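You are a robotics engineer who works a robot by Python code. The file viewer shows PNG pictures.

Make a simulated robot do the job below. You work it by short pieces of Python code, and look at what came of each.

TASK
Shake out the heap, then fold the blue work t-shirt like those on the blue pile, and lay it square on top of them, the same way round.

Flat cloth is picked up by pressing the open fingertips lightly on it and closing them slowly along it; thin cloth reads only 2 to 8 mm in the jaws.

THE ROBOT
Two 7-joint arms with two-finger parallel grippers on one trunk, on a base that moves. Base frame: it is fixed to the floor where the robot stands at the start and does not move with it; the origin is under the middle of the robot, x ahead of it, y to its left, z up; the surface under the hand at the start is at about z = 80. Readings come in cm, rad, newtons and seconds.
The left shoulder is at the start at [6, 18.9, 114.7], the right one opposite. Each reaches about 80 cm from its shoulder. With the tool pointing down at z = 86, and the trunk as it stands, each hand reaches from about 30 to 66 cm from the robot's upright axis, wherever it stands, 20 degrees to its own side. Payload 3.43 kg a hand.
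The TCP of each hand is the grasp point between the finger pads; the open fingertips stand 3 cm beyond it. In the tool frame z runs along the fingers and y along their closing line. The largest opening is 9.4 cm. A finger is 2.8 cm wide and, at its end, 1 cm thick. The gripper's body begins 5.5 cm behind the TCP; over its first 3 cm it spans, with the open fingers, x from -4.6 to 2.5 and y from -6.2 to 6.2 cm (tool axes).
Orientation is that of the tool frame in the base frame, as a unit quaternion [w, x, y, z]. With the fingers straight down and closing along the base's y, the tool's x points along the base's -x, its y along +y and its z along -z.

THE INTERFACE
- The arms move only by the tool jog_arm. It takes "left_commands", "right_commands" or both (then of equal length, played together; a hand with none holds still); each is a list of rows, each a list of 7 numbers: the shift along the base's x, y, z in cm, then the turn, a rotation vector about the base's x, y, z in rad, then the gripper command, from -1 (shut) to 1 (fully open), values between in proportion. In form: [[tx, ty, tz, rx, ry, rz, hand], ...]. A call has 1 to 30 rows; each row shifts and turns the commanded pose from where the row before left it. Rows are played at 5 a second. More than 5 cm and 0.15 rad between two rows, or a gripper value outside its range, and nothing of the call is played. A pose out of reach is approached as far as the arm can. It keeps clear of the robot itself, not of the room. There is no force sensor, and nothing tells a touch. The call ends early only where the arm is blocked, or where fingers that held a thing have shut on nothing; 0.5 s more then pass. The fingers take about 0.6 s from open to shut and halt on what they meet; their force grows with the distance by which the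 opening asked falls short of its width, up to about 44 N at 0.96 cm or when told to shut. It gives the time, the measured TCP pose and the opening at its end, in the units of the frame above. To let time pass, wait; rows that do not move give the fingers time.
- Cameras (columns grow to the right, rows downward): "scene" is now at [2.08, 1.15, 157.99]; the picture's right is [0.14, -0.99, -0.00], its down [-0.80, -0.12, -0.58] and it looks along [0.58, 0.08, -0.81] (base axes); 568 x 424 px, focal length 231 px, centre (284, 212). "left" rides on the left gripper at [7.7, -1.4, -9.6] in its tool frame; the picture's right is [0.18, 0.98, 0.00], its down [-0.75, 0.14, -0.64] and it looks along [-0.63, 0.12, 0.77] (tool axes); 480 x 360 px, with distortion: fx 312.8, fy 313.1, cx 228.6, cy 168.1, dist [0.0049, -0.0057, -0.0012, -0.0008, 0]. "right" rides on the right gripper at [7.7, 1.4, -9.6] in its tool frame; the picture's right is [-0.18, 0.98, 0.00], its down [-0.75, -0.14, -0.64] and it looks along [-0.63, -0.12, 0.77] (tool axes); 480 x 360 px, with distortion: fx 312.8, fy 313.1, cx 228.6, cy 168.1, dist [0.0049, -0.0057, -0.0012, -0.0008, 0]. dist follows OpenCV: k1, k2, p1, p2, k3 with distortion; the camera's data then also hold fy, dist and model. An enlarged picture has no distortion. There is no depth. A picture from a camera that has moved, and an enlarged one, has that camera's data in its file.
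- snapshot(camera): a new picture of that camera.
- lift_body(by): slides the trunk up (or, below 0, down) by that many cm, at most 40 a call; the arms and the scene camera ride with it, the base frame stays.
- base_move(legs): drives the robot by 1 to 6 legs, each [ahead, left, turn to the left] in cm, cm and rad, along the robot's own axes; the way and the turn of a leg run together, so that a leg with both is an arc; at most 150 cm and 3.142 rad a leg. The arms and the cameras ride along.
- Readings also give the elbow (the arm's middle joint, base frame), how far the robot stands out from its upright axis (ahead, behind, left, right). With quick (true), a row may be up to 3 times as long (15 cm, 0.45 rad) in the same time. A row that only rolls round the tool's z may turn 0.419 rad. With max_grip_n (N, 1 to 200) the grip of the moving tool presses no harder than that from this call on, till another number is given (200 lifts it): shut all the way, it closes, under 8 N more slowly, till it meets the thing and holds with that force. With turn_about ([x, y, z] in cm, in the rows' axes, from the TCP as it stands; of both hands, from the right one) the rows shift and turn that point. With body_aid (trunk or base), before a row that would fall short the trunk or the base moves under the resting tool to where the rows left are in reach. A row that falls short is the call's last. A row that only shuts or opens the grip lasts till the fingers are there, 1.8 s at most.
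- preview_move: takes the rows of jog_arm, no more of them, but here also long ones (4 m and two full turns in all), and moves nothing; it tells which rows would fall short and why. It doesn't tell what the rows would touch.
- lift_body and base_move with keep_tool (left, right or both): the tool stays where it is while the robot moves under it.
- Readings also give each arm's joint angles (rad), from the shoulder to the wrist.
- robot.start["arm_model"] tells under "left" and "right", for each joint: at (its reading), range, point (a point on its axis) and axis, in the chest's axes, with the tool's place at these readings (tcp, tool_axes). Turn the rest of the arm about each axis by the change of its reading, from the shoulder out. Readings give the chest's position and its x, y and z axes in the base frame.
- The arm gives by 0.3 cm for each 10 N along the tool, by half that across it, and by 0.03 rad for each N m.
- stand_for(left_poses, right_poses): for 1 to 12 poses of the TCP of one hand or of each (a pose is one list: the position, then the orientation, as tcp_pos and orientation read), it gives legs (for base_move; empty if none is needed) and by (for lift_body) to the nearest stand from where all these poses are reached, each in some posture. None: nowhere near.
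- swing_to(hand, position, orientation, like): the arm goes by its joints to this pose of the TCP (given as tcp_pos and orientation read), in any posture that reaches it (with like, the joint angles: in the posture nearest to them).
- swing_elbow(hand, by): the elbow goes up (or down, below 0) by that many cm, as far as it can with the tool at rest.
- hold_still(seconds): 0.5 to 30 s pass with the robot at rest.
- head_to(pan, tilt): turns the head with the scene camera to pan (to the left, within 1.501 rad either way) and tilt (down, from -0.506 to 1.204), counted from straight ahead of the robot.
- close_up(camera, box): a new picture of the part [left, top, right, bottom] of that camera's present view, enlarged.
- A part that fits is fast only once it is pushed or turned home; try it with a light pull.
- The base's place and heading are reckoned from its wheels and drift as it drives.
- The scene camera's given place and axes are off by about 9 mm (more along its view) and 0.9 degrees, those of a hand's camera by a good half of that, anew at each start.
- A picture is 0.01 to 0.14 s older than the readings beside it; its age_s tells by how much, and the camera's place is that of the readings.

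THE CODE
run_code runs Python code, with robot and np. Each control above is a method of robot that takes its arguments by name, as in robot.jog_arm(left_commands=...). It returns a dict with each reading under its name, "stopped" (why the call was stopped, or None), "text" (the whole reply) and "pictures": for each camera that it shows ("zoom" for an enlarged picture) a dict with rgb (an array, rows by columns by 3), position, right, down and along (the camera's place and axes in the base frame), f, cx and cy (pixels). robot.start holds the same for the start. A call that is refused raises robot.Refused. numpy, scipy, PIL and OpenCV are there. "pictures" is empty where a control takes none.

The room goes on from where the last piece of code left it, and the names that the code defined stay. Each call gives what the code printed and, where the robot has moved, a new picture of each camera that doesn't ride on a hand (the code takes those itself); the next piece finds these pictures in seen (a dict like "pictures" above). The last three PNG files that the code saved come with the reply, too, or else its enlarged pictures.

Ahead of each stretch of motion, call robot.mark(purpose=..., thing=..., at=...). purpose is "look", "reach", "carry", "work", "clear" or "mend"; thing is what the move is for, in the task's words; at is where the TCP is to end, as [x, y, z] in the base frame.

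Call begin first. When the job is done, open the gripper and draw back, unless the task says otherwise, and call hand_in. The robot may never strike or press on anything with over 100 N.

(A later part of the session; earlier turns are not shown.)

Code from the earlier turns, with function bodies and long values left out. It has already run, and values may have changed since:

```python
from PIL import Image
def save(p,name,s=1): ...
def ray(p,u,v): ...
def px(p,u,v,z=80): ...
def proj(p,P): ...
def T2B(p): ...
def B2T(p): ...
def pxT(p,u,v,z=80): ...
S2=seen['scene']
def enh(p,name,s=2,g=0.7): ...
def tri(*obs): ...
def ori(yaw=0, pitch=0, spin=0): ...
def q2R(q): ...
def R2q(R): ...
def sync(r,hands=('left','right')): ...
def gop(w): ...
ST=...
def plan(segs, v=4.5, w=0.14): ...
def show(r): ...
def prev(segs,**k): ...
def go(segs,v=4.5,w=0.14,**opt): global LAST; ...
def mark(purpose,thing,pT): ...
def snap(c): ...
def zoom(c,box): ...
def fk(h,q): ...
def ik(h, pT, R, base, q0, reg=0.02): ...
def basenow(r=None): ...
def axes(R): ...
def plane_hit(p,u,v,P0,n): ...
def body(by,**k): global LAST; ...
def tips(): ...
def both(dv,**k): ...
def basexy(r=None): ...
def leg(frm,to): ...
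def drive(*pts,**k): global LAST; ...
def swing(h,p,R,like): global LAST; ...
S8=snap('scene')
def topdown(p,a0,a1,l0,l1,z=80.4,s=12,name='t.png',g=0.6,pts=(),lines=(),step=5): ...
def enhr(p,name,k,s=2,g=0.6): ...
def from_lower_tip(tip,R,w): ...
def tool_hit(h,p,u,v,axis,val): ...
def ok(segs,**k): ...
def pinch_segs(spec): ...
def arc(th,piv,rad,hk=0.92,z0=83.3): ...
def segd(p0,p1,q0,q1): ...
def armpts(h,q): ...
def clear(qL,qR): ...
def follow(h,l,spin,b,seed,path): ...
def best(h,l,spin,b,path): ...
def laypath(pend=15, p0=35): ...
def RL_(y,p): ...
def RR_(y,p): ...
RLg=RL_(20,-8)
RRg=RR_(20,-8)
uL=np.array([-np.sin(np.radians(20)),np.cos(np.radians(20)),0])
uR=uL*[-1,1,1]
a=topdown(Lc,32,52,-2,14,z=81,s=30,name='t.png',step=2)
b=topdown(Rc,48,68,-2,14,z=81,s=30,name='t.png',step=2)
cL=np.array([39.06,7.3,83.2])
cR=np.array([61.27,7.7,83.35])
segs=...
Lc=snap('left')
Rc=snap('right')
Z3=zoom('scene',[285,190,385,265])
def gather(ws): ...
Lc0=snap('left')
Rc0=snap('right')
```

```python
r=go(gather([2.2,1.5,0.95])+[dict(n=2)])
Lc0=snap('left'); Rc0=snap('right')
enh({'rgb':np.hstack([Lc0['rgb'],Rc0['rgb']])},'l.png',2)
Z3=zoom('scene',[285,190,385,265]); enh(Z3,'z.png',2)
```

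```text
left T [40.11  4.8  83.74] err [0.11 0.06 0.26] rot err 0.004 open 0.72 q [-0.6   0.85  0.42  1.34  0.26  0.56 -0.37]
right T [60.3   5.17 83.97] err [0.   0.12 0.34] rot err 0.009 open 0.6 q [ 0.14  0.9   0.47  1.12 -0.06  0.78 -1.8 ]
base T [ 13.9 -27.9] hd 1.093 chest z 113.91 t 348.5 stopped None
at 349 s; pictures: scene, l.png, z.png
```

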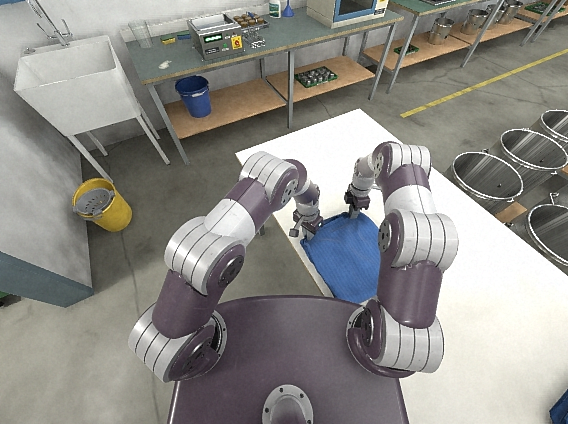

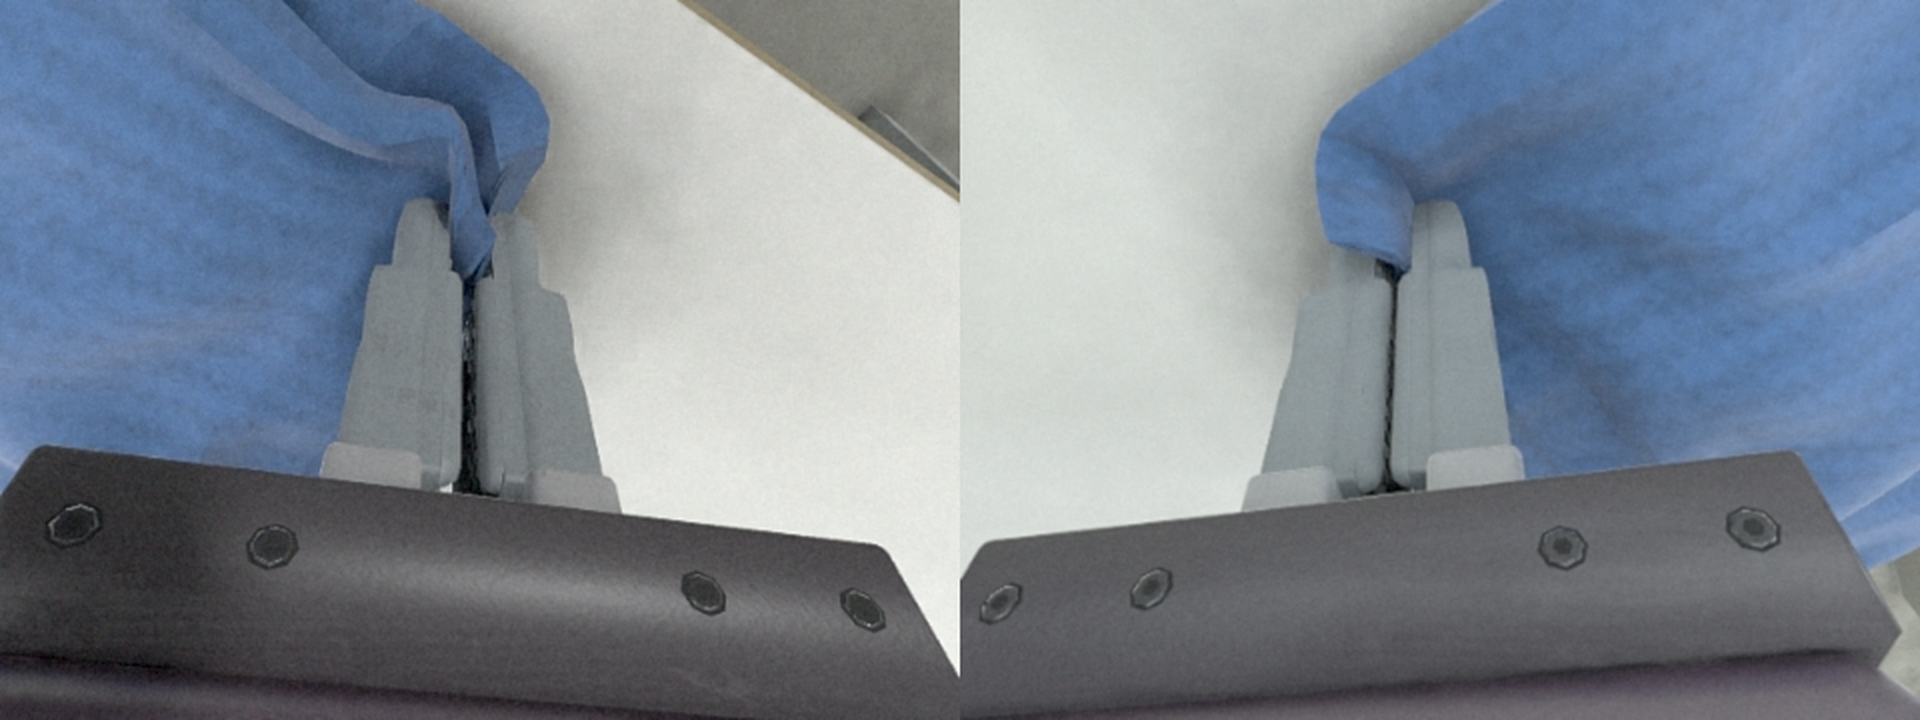

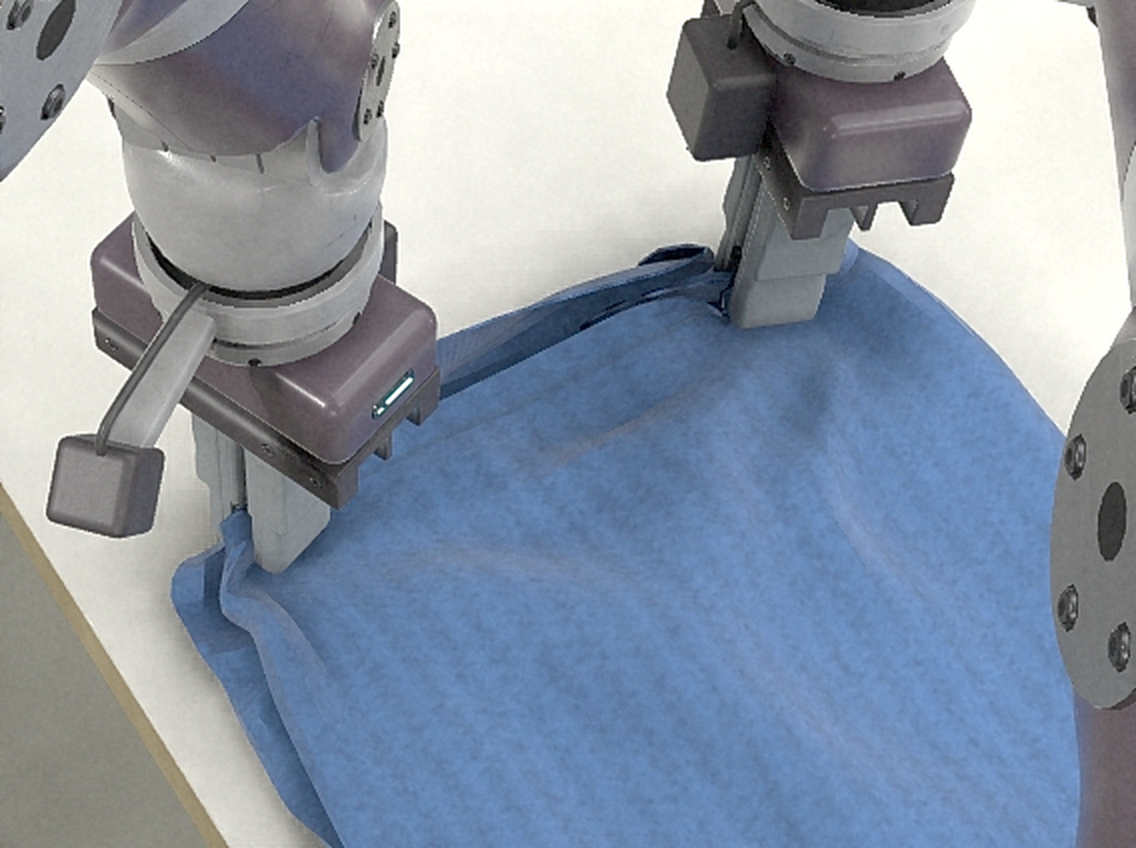

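```python
mark('carry','folded blue work t-shirt',(40.0,3.6,90.5))
segs=[dict(left=((40.0,3.6,90.5),RL_(18,-3),-1),right=((60.4,3.9,90.6),RR_(18,-3),-1),v=2)]
print(ok(segs)); r=go(segs)
Lc0=snap('left'); Rc0=snap('right')
enh(Lc0,'l.png',2); enh(Rc0,'r.png',2)
Z3=zoom('scene',[275,180,395,270]); enh(Z3,'z.png',2)
```

```text
(True, 'every row is in reach')
left T [40.07  3.5  90.58] err [ 0.07 -0.1   0.08] rot err 0.005 open 0.67 q [-0.66  0.67  0.39  1.46  0.09  0.63 -0.19]
right T [60.35  3.83 90.59] err [-0.05 -0.07 -0.01] rot err 0.005 open 0.58 q [ 0.17  0.64  0.51  1.31 -0.03  0.73 -1.88]
base T [ 13.9 -27.9] hd 1.093 chest z 113.91 t 350.1 stopped None
at 351 s; pictures: scene, l.png, r.png, z.png
```

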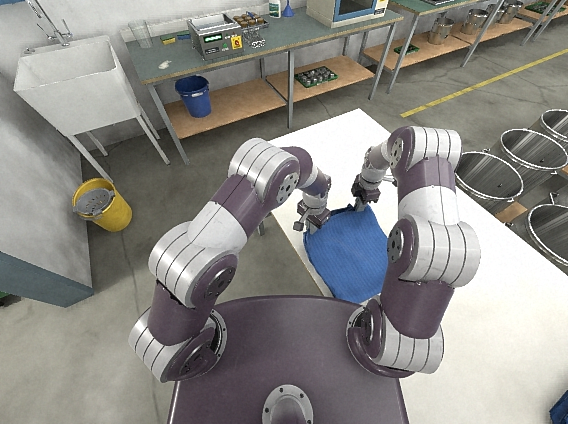

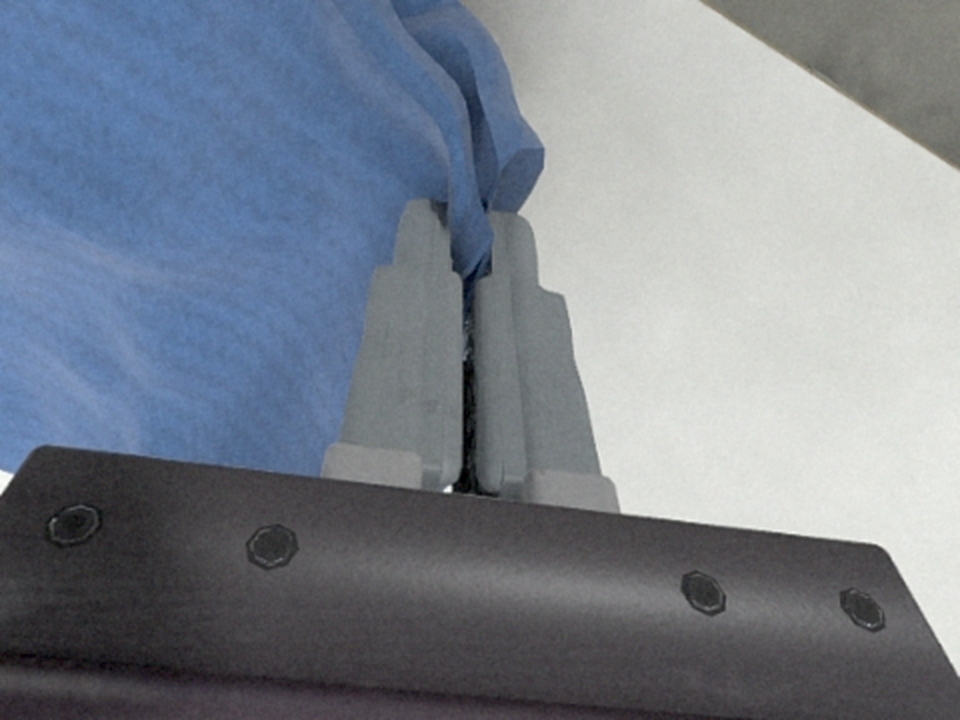

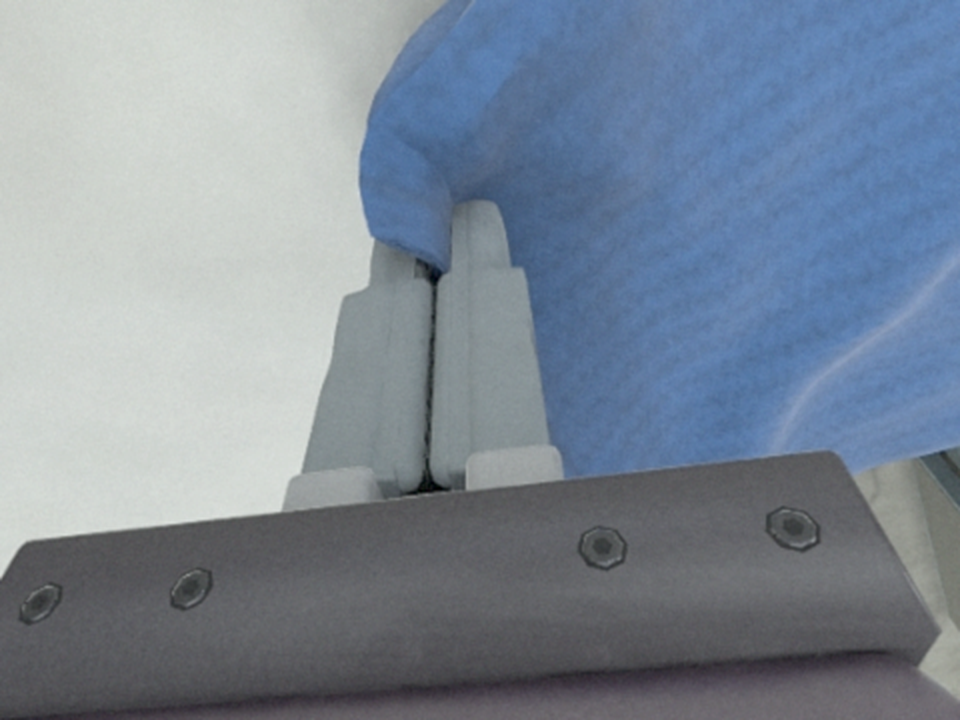

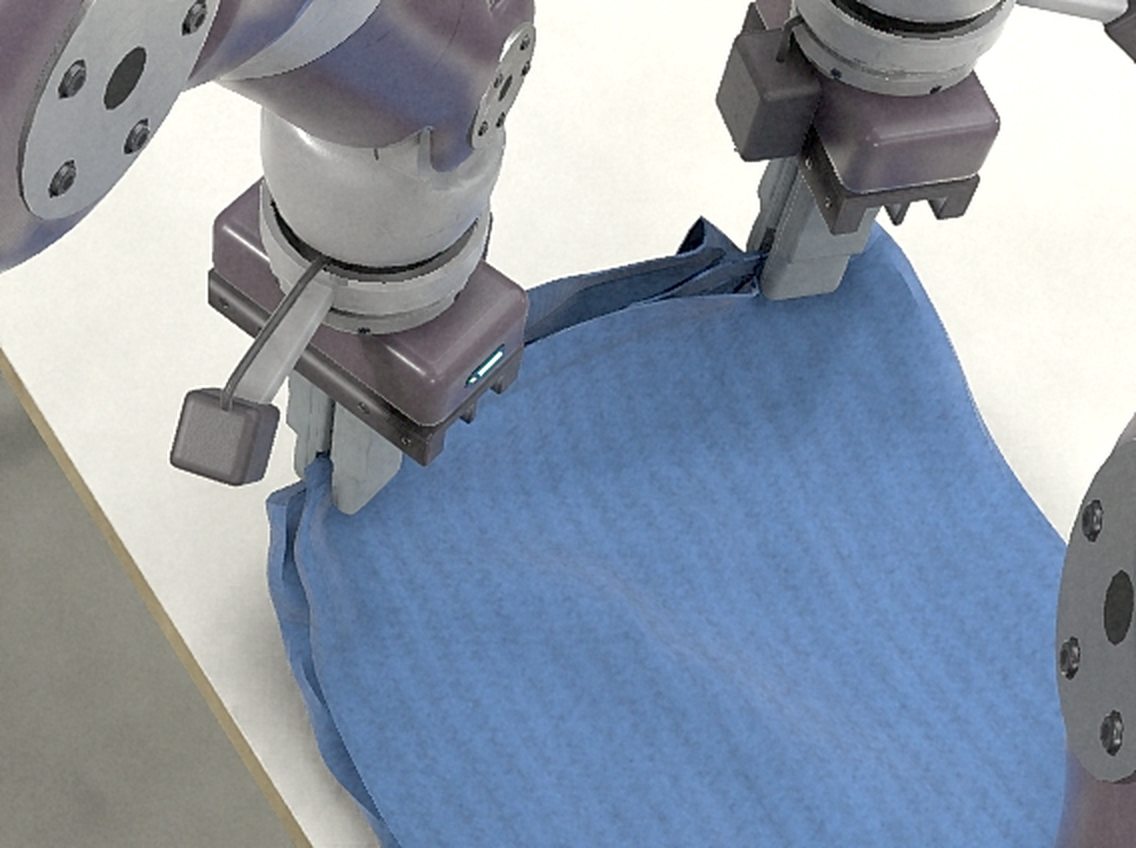

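```python
mark('carry','folded blue work t-shirt',(41,-8,124))
segs=[dict(left=((40.3,0.0,97),RL_(16,0),-1),right=((60.8,0.2,97),RR_(16,0),-1),v=3),
      dict(left=((40.8,-8.0,104),RL_(14,4),-1),right=((61.4,-8.0,104),RR_(14,4),-1),v=3.5)]
print(ok(segs))
if ok(segs)[0]:
    r=go(segs)
    if r['left_opening']>0.5 and r['right_opening']>0.45:
        r=body(20)
Lc0=snap('left'); Rc0=snap('right')
enh(Lc0,'l.png',2); enh(Rc0,'r.png',2)
S=snap('scene'); Z3=zoom('scene',[260,150,440,285]); enh(Z3,'z.png',2)
```

```text
(True, 'every row is in reach')
left T [ 40.92  -8.03 104.07] err [ 0.12 -0.03  0.07] rot err 0.006 open 0.67 q [-0.98  0.37  0.3   1.58 -0.08  0.9   0.18]
right T [ 61.4   -7.98 103.93] err [-0.    0.02 -0.07] rot err 0.006 open 0.58 q [ 0.42  0.09  0.52  1.72  0.06  0.75 -2.26]
base T [ 13.9 -27.9] hd 1.093 chest z 113.91 t 352.7 stopped None
left T [ 40.9   -8.1  123.99] err [0. 0. 0.] rot err 0.000 open 0.67 q [-0.99  0.38  0.29  1.59 -0.09  0.89  0.19]
right T [ 61.5   -8.05 123.87] err [0. 0. 0.] rot err 0.000 open 0.58 q [ 0.43  0.08  0.54  1.72  0.06  0.75 -2.26]
base T [ 13.9 -27.9] hd 1.093 chest z 133.91 t 356.1 stopped None
at 357 s; pictures: scene, l.png, r.png, z.png
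```

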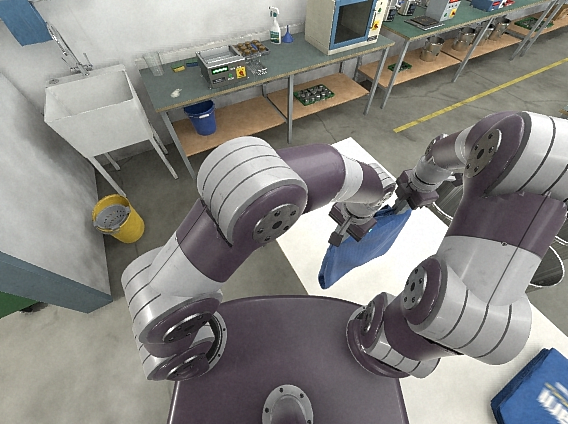

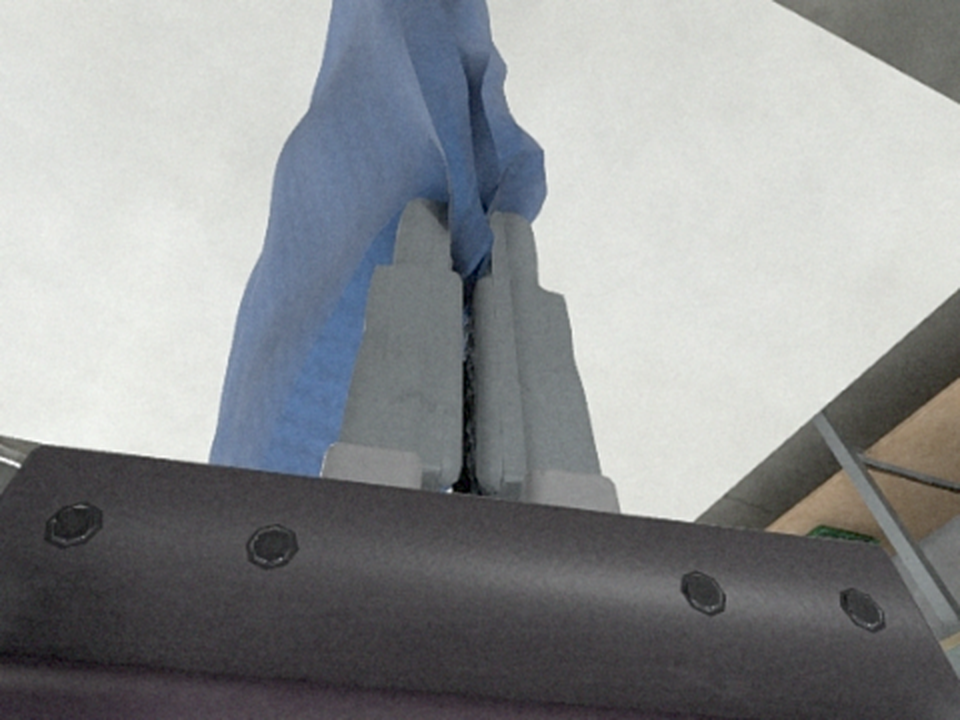

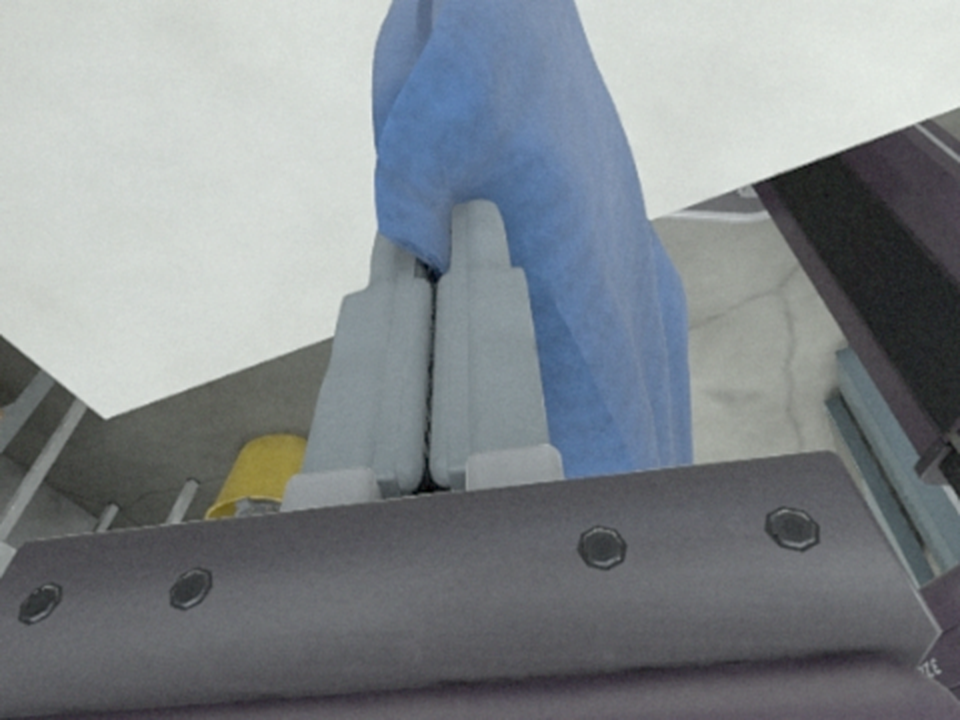

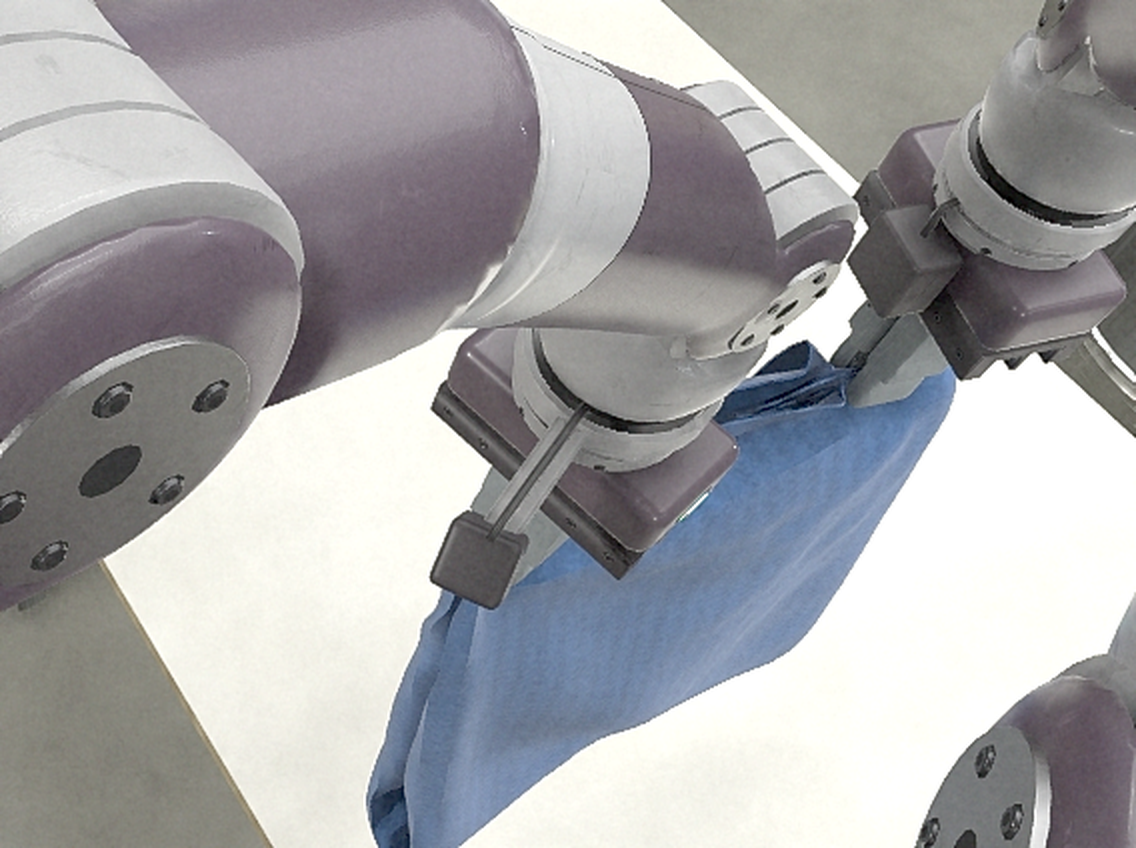

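```python
pics={k:v for k,v in globals().items() if isinstance(v,dict) and 'rgb' in v and 'position' in v and abs(v.get('f',0)-231)<3}
for k,v in pics.items(): print(k,B2T(v['position']).round(0),B2T(v['along']).round(2))
print(B2T(robot.start['pictures']['scene']['along']))
```

```text
S0 [  2.   2. 158.] [ 0.53  0.25 -0.81]
S1 [  2.  -5. 158.] [ 0.56 -0.27 -0.78]
S2 [  8.  -1. 158.] [ 0.45 -0.43 -0.78]
S3 [  8.  -0. 158.] [ 0.45 -0.43 -0.78]
S4 [  9.   6. 157.] [ 0.49  0.07 -0.87]
S5 [  9.   6. 157.] [ 0.49  0.07 -0.87]
S6 [  9.   2. 184.] [ 0.55 -0.2  -0.81]
S7 [ 13.  12. 184.] [ 0.44  0.38 -0.81]
S8 [ 15. -19. 157.] [ 0.56 -0.   -0.83]
S [ 15. -26. 177.] [ 0.25  0.5  -0.83]
[ 0.52634282  0.25213876 -0.812     ]
at 357 s; pictures: none, as the robot has not moved
```

```python
enh(S2,'s.png',2)
a=topdown(S2,-60,140,-220,-20,z=0,s=3,name='t.png',step=20); b=topdown(S8,-60,140,-220,-20,z=0,s=3,name='t.png',step=20)
Image.fromarray(np.hstack([a,b])).save('t.png')
Zb=zoom('right',[300,60,480,195]); enh(Zb,'z.png',2)
```

```text
at 357 s; pictures: s.png, t.png, z.png
```

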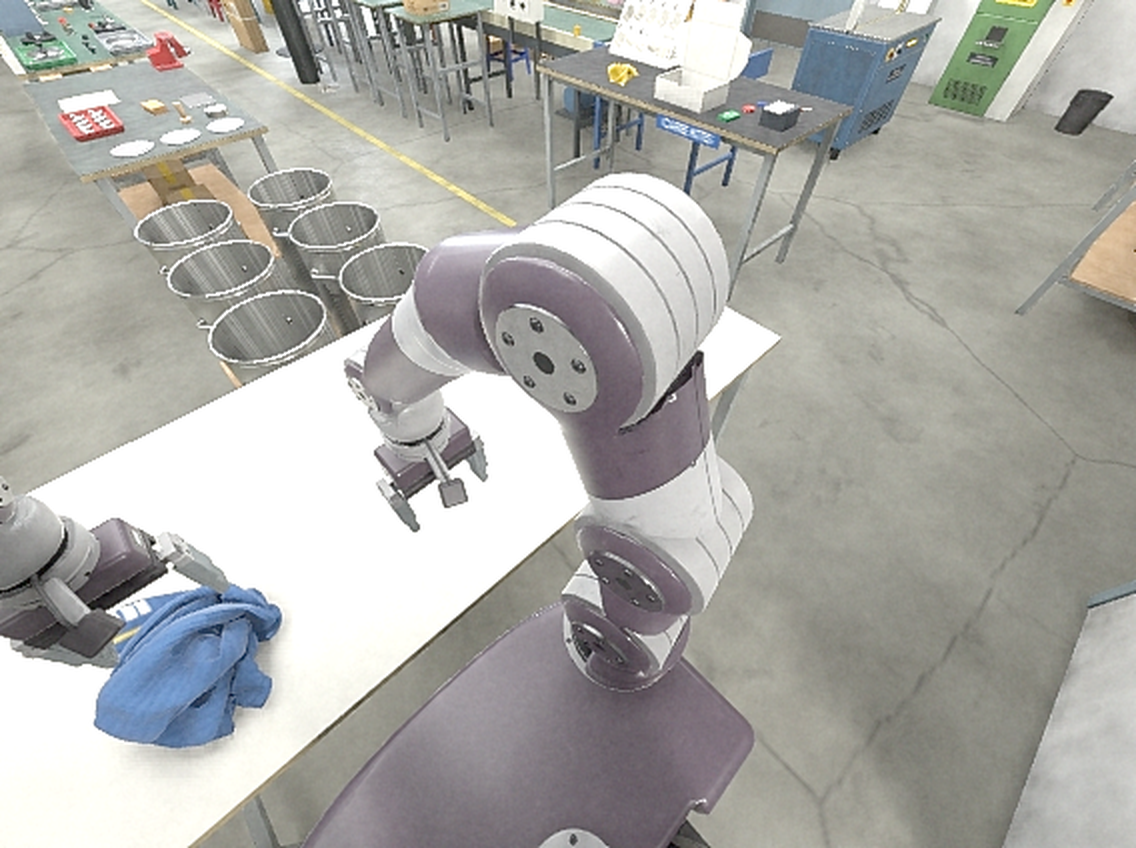

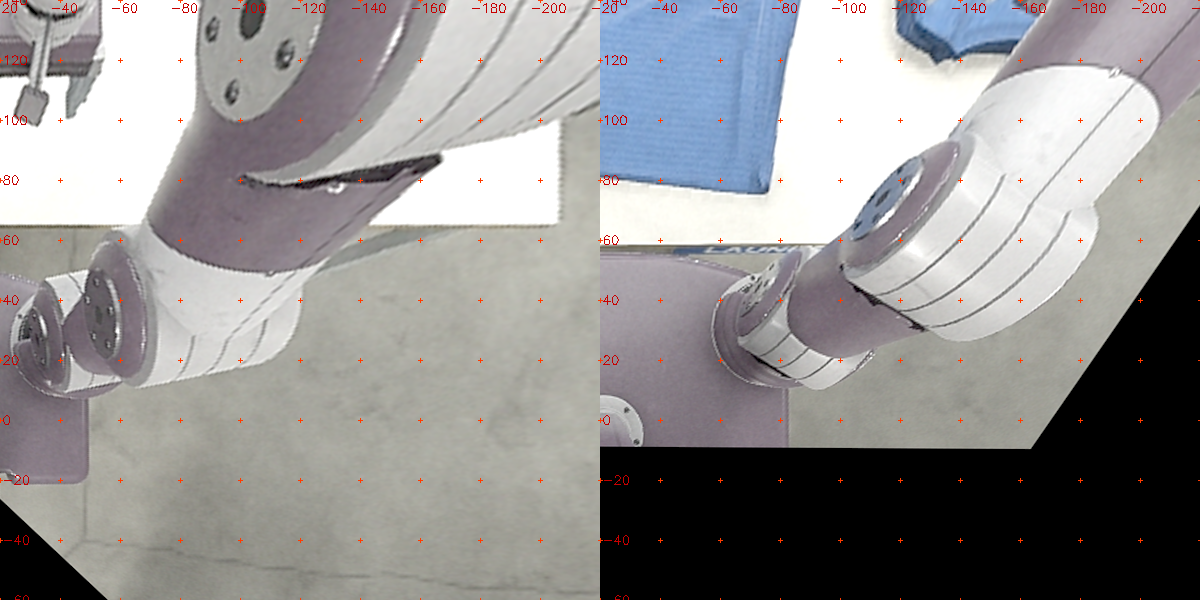

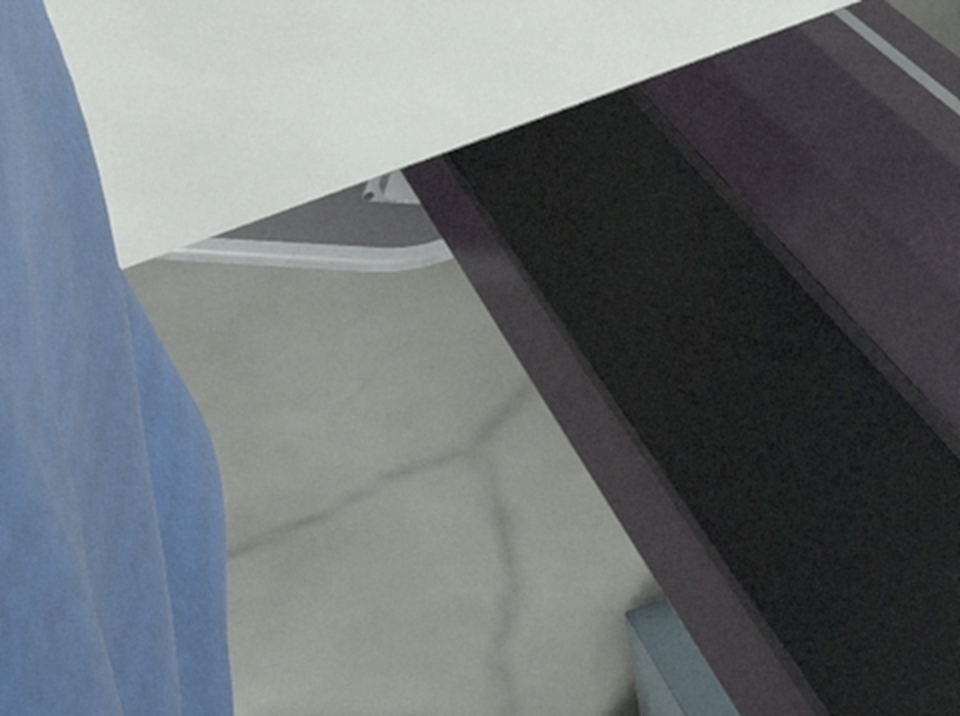

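```python
print('other table leg',pxT(S2,727/2,305/2,0),pxT(S2,780/2,263/2,0),'corner',pxT(S2,775/2,150/2,80),pxT(S2,540/2,68/2,80),'bench',pxT(S2,1020/2,315/2,0),'wall',pxT(S2,1088/2,605/2,0))
print('our corner',pxT(S2,780/2,338/2,80))
qL0=np.array(LAST['left_joint angles']); qR0=np.array(LAST['right_joint angles'])
def handposes(c,z,psi,pit,y=15,half=10.25):
    # c: mid point of the fingertips (a,l); psi: heading of the print side; pit: lean toward that heading
    f=np.array([np.cos(np.radians(psi)),np.sin(np.radians(psi)),0]); s=np.array([-f[1],f[0],0])
    out={}
    for h,sg in (('left',1),('right',-1)):
        R=ori(psi,pit,-90*sg+y*sg); tip=np.array([c[0],c[1],z])+sg*half*s
        out[h]=(tip-3*axes(R)[2],R,-1)
    return out
hp=handposes((51.2,-7.9),121,90,4,14); print(hp['left'][0],hp['right'][0],[(hp[h][1]*ST[h]['R'].inv()).magnitude() for h in hp])
for bs in [(57,-130,40,134),(55,-130,35,134),(54,-130,42,134)]:
    b=(bs[0],bs[1],np.radians(bs[2]),bs[3]); print(bs)
    qL,qR=qL0.copy(),qR0.copy()
    for c,z,psi,pit,y in [((97,-122),121,bs[2]+27,4,14),((96,-108),121,45,14,14),((96,-95),121,20,26,14),((98,-84),120,2,36,14),((101,-84),115.5,2,36,14),((93,-84),104,2,30,16),((83,-84),93,2,24,18),((72.5,-84),85.5,2,18,20)]:
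        hp=handposes(c,z,psi,pit,y)
        qL,eL=ik('left',hp['left'][0],hp['left'][1],b,qL); qR,eR=ik('right',hp['right'][0],hp['right'][1],b,qR)
        print('  ',c,z,'e %.1f %.1f'%(eL,eR),'clr %.0f'%clear(qL,qR),qL.round(2),qR.round(2))
```

```text
other table leg [ 100.31037868 -207.73811899    0.        ] [ 102.15538889 -265.46323367    0.        ] corner [  99.43971177 -203.04063101   80.        ] [ 248.20171784 -205.00693688   80.        ] bench [ -12.75482415 -315.91289541    0.        ] wall [ -75.96009898 -160.68482481    0.        ]
our corner [  36.45463516 -101.62484294   80.        ]
[ 40.95        -8.10926942 123.99269215] [ 61.45        -8.10926942 123.99269215] [0.015349370454103183, 0.01737665434096578]
(57, -130, 40, 134)
   (97, -122) 121 e 0.0 0.0 clr 17 [-0.9   0.28  0.33  1.72 -0.09  0.81  0.11] [ 0.31  0.07  0.54  1.74  0.07  0.75 -2.16]
   (96, -108) 121 e 0.0 0.0 clr 20 [-0.5   0.22  0.35  1.81 -0.25  0.57 -0.54] [ 0.    0.02  0.58  1.78  0.04  0.52 -1.45]
   (96, -95) 121 e 0.0 0.0 clr 20 [-0.1   0.3   0.49  1.53  0.29  0.4  -1.82] [-0.41 -0.01  0.86  1.47 -0.59  0.57 -0.1 ]
   (98, -84) 120 e 0.0 0.0 clr 16 [ 0.13  0.7   0.42  1.    0.72  0.69 -2.61] [-0.64  0.47  0.68  1.03 -0.78  0.94  0.44]
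   (101, -84) 115.5 e 0.0 0.0 clr 16 [ 0.09  0.87  0.38  0.88  0.72  0.65 -2.58] [-0.58  0.57  0.7   0.98 -0.83  0.86  0.47]
   (93, -84) 104 e 0.0 0.0 clr 17 [ 0.17  0.88  0.6   0.93  0.84  0.52 -2.83] [-0.7   0.74  0.79  0.91 -0.8   0.75  0.69]
   (83, -84) 93 e 0.0 0.0 clr 17 [ 0.31  0.95  0.91  0.72  0.85  0.46 -2.98] [-0.87  1.04  0.76  0.76 -0.69  0.69  0.84]
   (72.5, -84) 85.5 e 0.0 0.0 clr 17 [ 0.48  1.05  1.13  0.46  0.69  0.46 -2.98] [-1.05  1.35  0.61  0.59 -0.5   0.7   0.89]
(55, -130, 35, 134)
   (97, -122) 121 e 0.0 0.0 clr 17 [-0.8   0.3   0.32  1.7  -0.09  0.81  0.01] [ 0.23  0.15  0.51  1.64  0.06  0.78 -2.07]
   (96, -108) 121 e 0.0 0.0 clr 20 [-0.43  0.22  0.35  1.8  -0.26  0.58 -0.52] [-0.06  0.13  0.55  1.66  0.05  0.56 -1.48]
   (96, -95) 121 e 0.0 0.0 clr 20 [-0.03  0.3   0.49  1.53  0.27  0.39 -1.79] [-0.45  0.1   0.79  1.38 -0.55  0.58 -0.2 ]
   (98, -84) 120 e 0.0 0.0 clr 16 [ 0.2   0.69  0.43  1.    0.72  0.68 -2.6 ] [-0.67  0.59  0.56  0.99 -0.76  0.94  0.37]
   (101, -84) 115.5 e 0.0 0.0 clr 16 [ 0.16  0.86  0.39  0.89  0.72  0.64 -2.58] [-0.62  0.7   0.57  0.93 -0.8   0.86  0.38]
   (93, -84) 104 e 0.0 0.0 clr 17 [ 0.25  0.87  0.61  0.93  0.85  0.51 -2.82] [-0.73  0.84  0.67  0.89 -0.78  0.76  0.6 ]
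   (83, -84) 93 e 0.0 0.0 clr 18 [ 0.38  0.93  0.93  0.72  0.86  0.45 -2.98] [-0.89  1.11  0.66  0.75 -0.68  0.69  0.76]
   (72.5, -84) 85.5 e 0.0 0.0 clr 17 [ 0.56  1.04  1.15  0.46  0.7   0.45 -2.98] [-1.07  1.41  0.52  0.6  -0.5   0.7   0.81]
(54, -130, 42, 134)
   (97, -122) 121 e 0.0 0.0 clr 16 [-0.92  0.39  0.29  1.58 -0.09  0.87  0.12] [ 0.38  0.15  0.51  1.64  0.07  0.79 -2.23]
   (96, -108) 121 e 0.0 0.0 clr 20 [-0.55  0.33  0.32  1.67 -0.23  0.63 -0.55] [ 0.1   0.08  0.56  1.72  0.07  0.54 -1.53]
   (96, -95) 121 e 0.0 0.0 clr 20 [-0.18  0.44  0.38  1.45  0.22  0.44 -1.71] [-0.31  0.01  0.85  1.43 -0.56  0.55 -0.2 ]
   (98, -84) 120 e 0.0 0.0 clr 16 [ 0.05  0.87  0.26  0.91  0.65  0.73 -2.48] [-0.55  0.45  0.72  0.99 -0.78  0.92  0.39]
   (101, -84) 115.5 e 0.0 0.0 clr 16 [ 0.01  1.06  0.2   0.77  0.63  0.71 -2.43] [-0.49  0.57  0.74  0.93 -0.82  0.84  0.41]
   (93, -84) 104 e 0.0 0.0 clr 17 [ 0.09  1.03  0.43  0.88  0.75  0.55 -2.68] [-0.61  0.72  0.84  0.87 -0.8   0.73  0.63]
   (83, -84) 93 e 0.0 0.0 clr 18 [ 0.21  1.1   0.63  0.85  0.85  0.44 -2.92] [-0.78  1.    0.83  0.73 -0.71  0.67  0.81]
   (72.5, -84) 85.5 e 0.0 0.0 clr 18 [ 0.37  1.16  0.85  0.68  0.75  0.41 -2.98] [-0.96  1.3   0.69  0.59 -0.52  0.66  0.86]
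at 357 s; pictures: none, as the robot has not moved
```

```python
mark('carry','folded blue work t-shirt',(95,-124,124))
r=drive((-2,-92,55),(14,-139,46),(54,-130,42))
S=snap('scene'); enh(S,'s.png',2)
Lc0=snap('left'); Rc0=snap('right')
enh({'rgb':np.hstack([Lc0['rgb'],Rc0['rgb']])},'l.png',2)
```

```text
left T [  87.63 -120.93  124.05] err [0. 0. 0.] rot err 0.000 open 0.67 q [-0.99  0.38  0.28  1.59 -0.09  0.89  0.2 ]
right T [ 106.89 -127.95  123.99] err [0. 0. 0.] rot err 0.000 open 0.58 q [ 0.43  0.08  0.54  1.72  0.06  0.75 -2.27]
base T [  55.5 -130.2] hd 0.748 chest z 133.91 t 366.4 stopped None
stands out [44.0, 25.0, 28.0, 44.0]
at 367 s; pictures: scene, s.png, l.png
```

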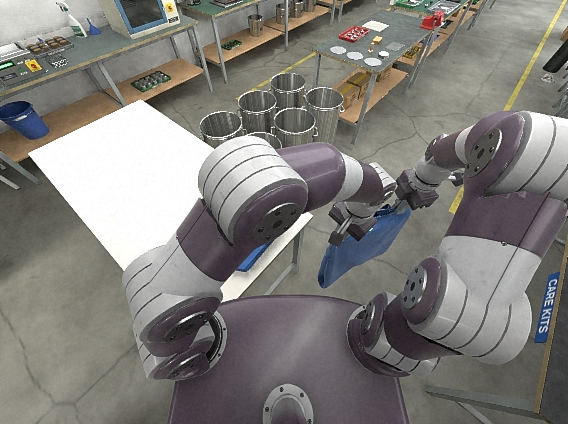

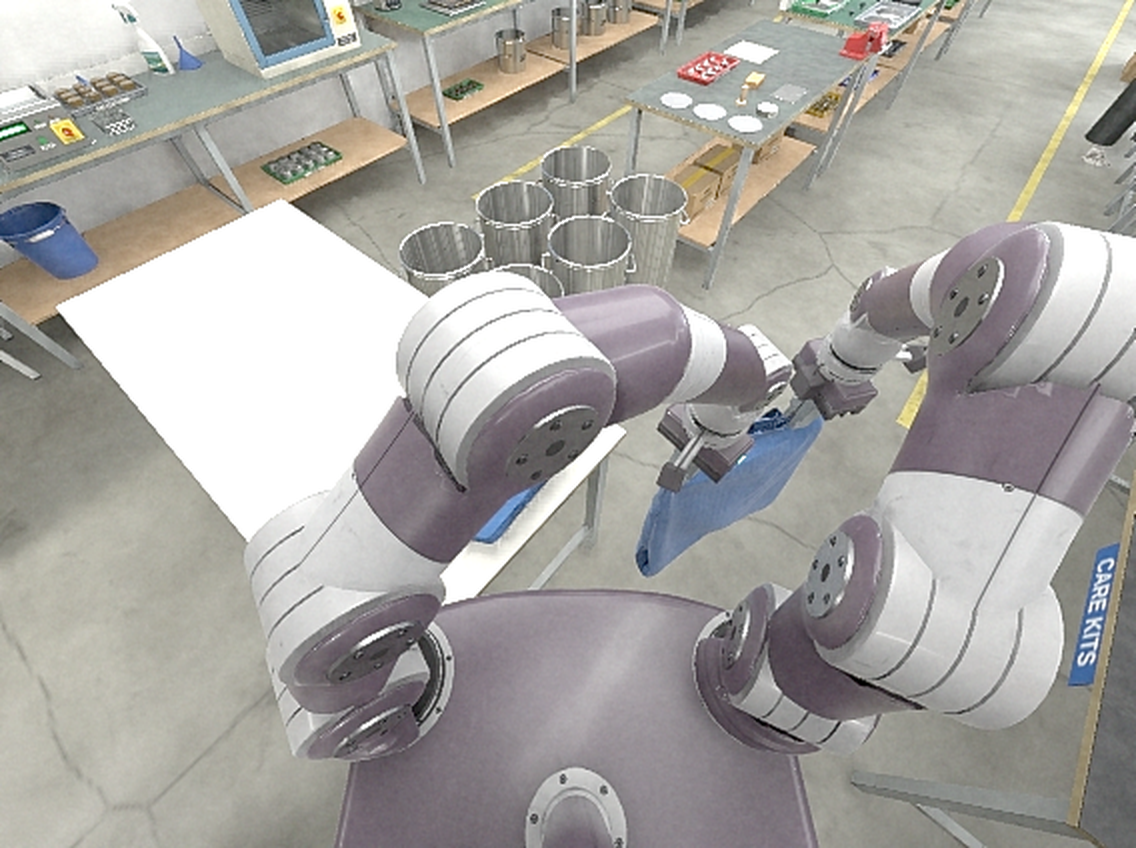

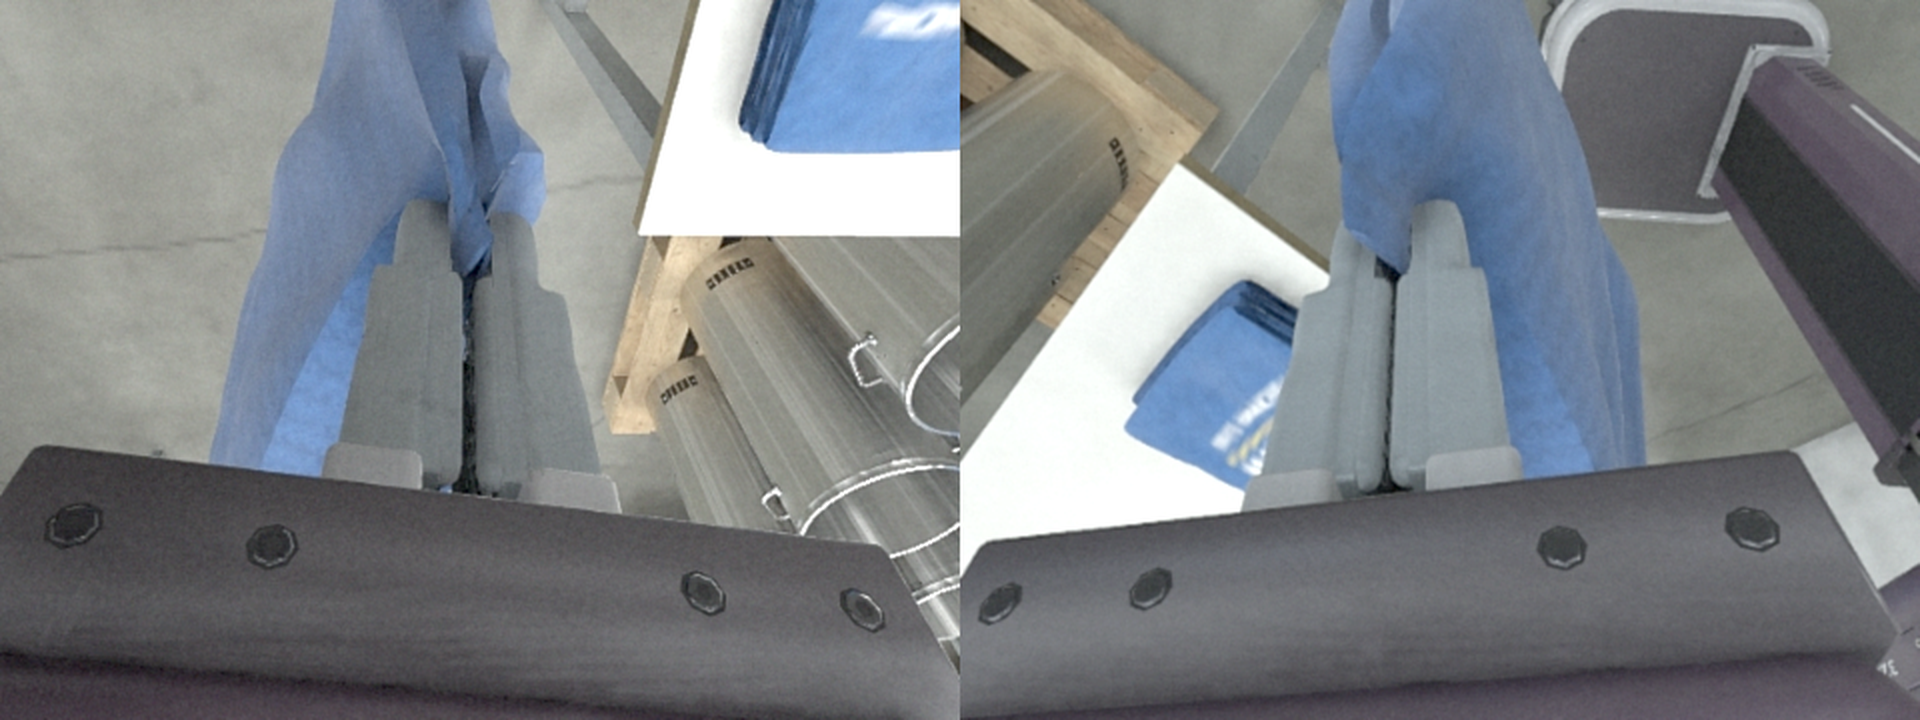

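```python
ZL=zoom('left',[300,0,480,135]); ZR=zoom('right',[50,70,290,250])
enh(ZL,'l.png',2,g=1); enh(ZR,'r.png',2,g=1)
print('table corner',tri((Lc0,638/2,235/2),(Rc0,(1180-960)/2,160/2)))
print('pile top corner',tri((Lc0,772/2,150/2),(Rc0,(1232-960)/2,307/2)))
print('far-left',pxT(Rc0,(1125-960)/2,428/2,84))
PL1,PR1=Lc0,Rc0
a=topdown(Lc0,55,115,-110,-60,z=84,s=10,name='t.png',g=1); b=topdown(Rc0,55,115,-110,-60,z=84,s=10,name='t.png',g=1); c=topdown(S,55,115,-110,-60,z=84,s=10,name='t.png',g=1)
Image.fromarray(np.hstack([a,b,c])).save('t.png')
```

```text
table corner (array([112.1, -97.1,  79.6]), array([0.05, 0.05]))
pile top corner (array([100. , -90.6,  85.1]), array([0.16, 0.16]))
far-left [ 97.77179757 -62.99746397  84.        ]
at 367 s; pictures: l.png, r.png, t.png
```

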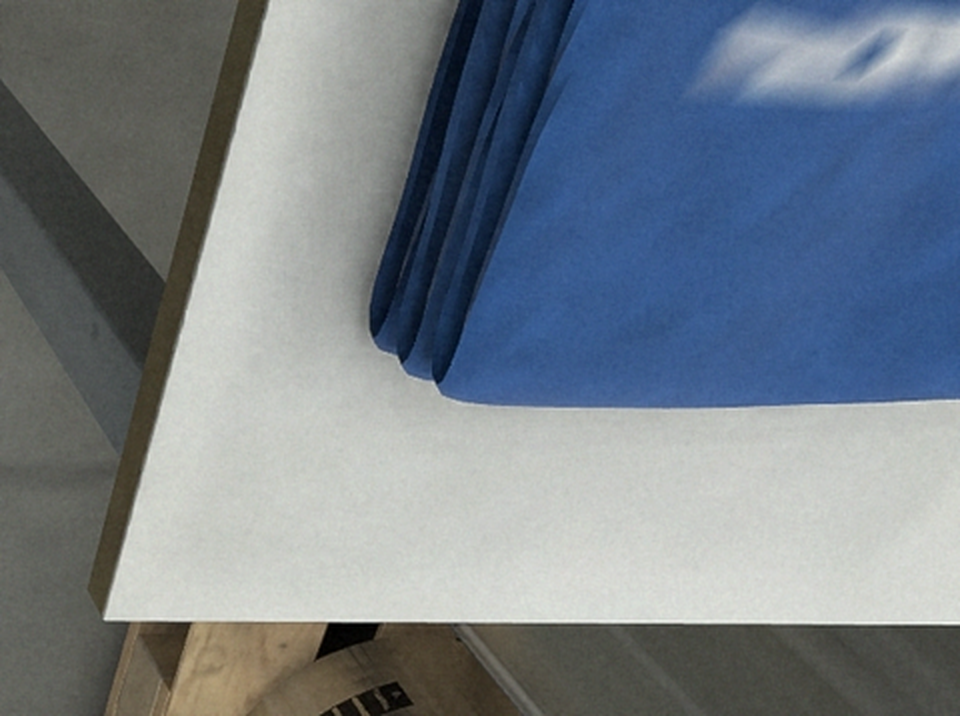

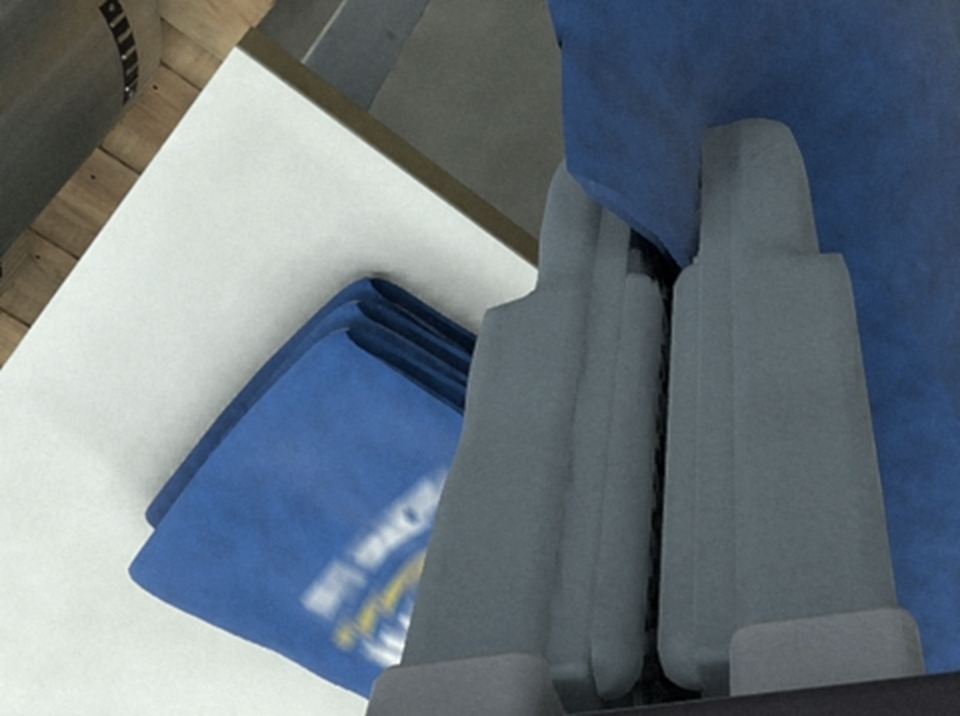

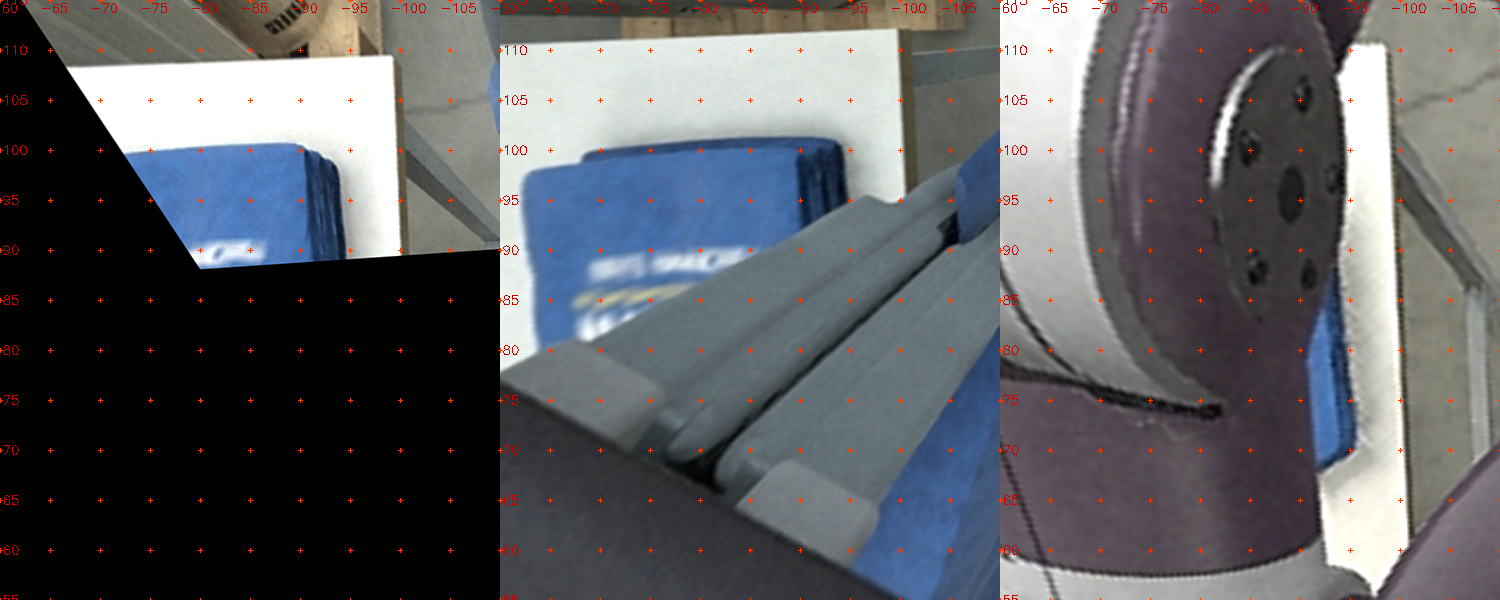

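```python
mark('carry','folded blue work t-shirt',(95,-75,123.5))
segs=[]
for c,z,psi,pit,y in [((96.5,-111),121.3,47,14,14),((96,-98),121.5,23,26,14),((96,-87),121.5,4,34,14)]:
    hp=handposes(c,z,psi,pit,y); segs.append(dict(**hp,v=3.0,w=0.09))
print(ok(segs))
if ok(segs)[0]: r=go(segs)
S=snap('scene'); enh(S,'s.png',2)
Lc0=snap('left'); Rc0=snap('right')
enh(Lc0,'l.png',2); enh(Rc0,'r.png',2)
```

```text
(True, 'every row is in reach')
left T [ 93.7  -76.79 123.97] err [ 0.09  0.1  -0.02] rot err 0.007 open 0.67 q [ 0.03  0.66  0.3   1.17  0.66  0.64 -2.5 ]
right T [ 95.12 -97.22 123.93] err [ 0.08  0.13 -0.06] rot err 0.003 open 0.58 q [-0.56  0.28  0.72  1.22 -0.77  0.87  0.41]
base T [  55.5 -130.2] hd 0.748 chest z 133.9 t 372.0 stopped None
at 373 s; pictures: scene, s.png, l.png, r.png
```

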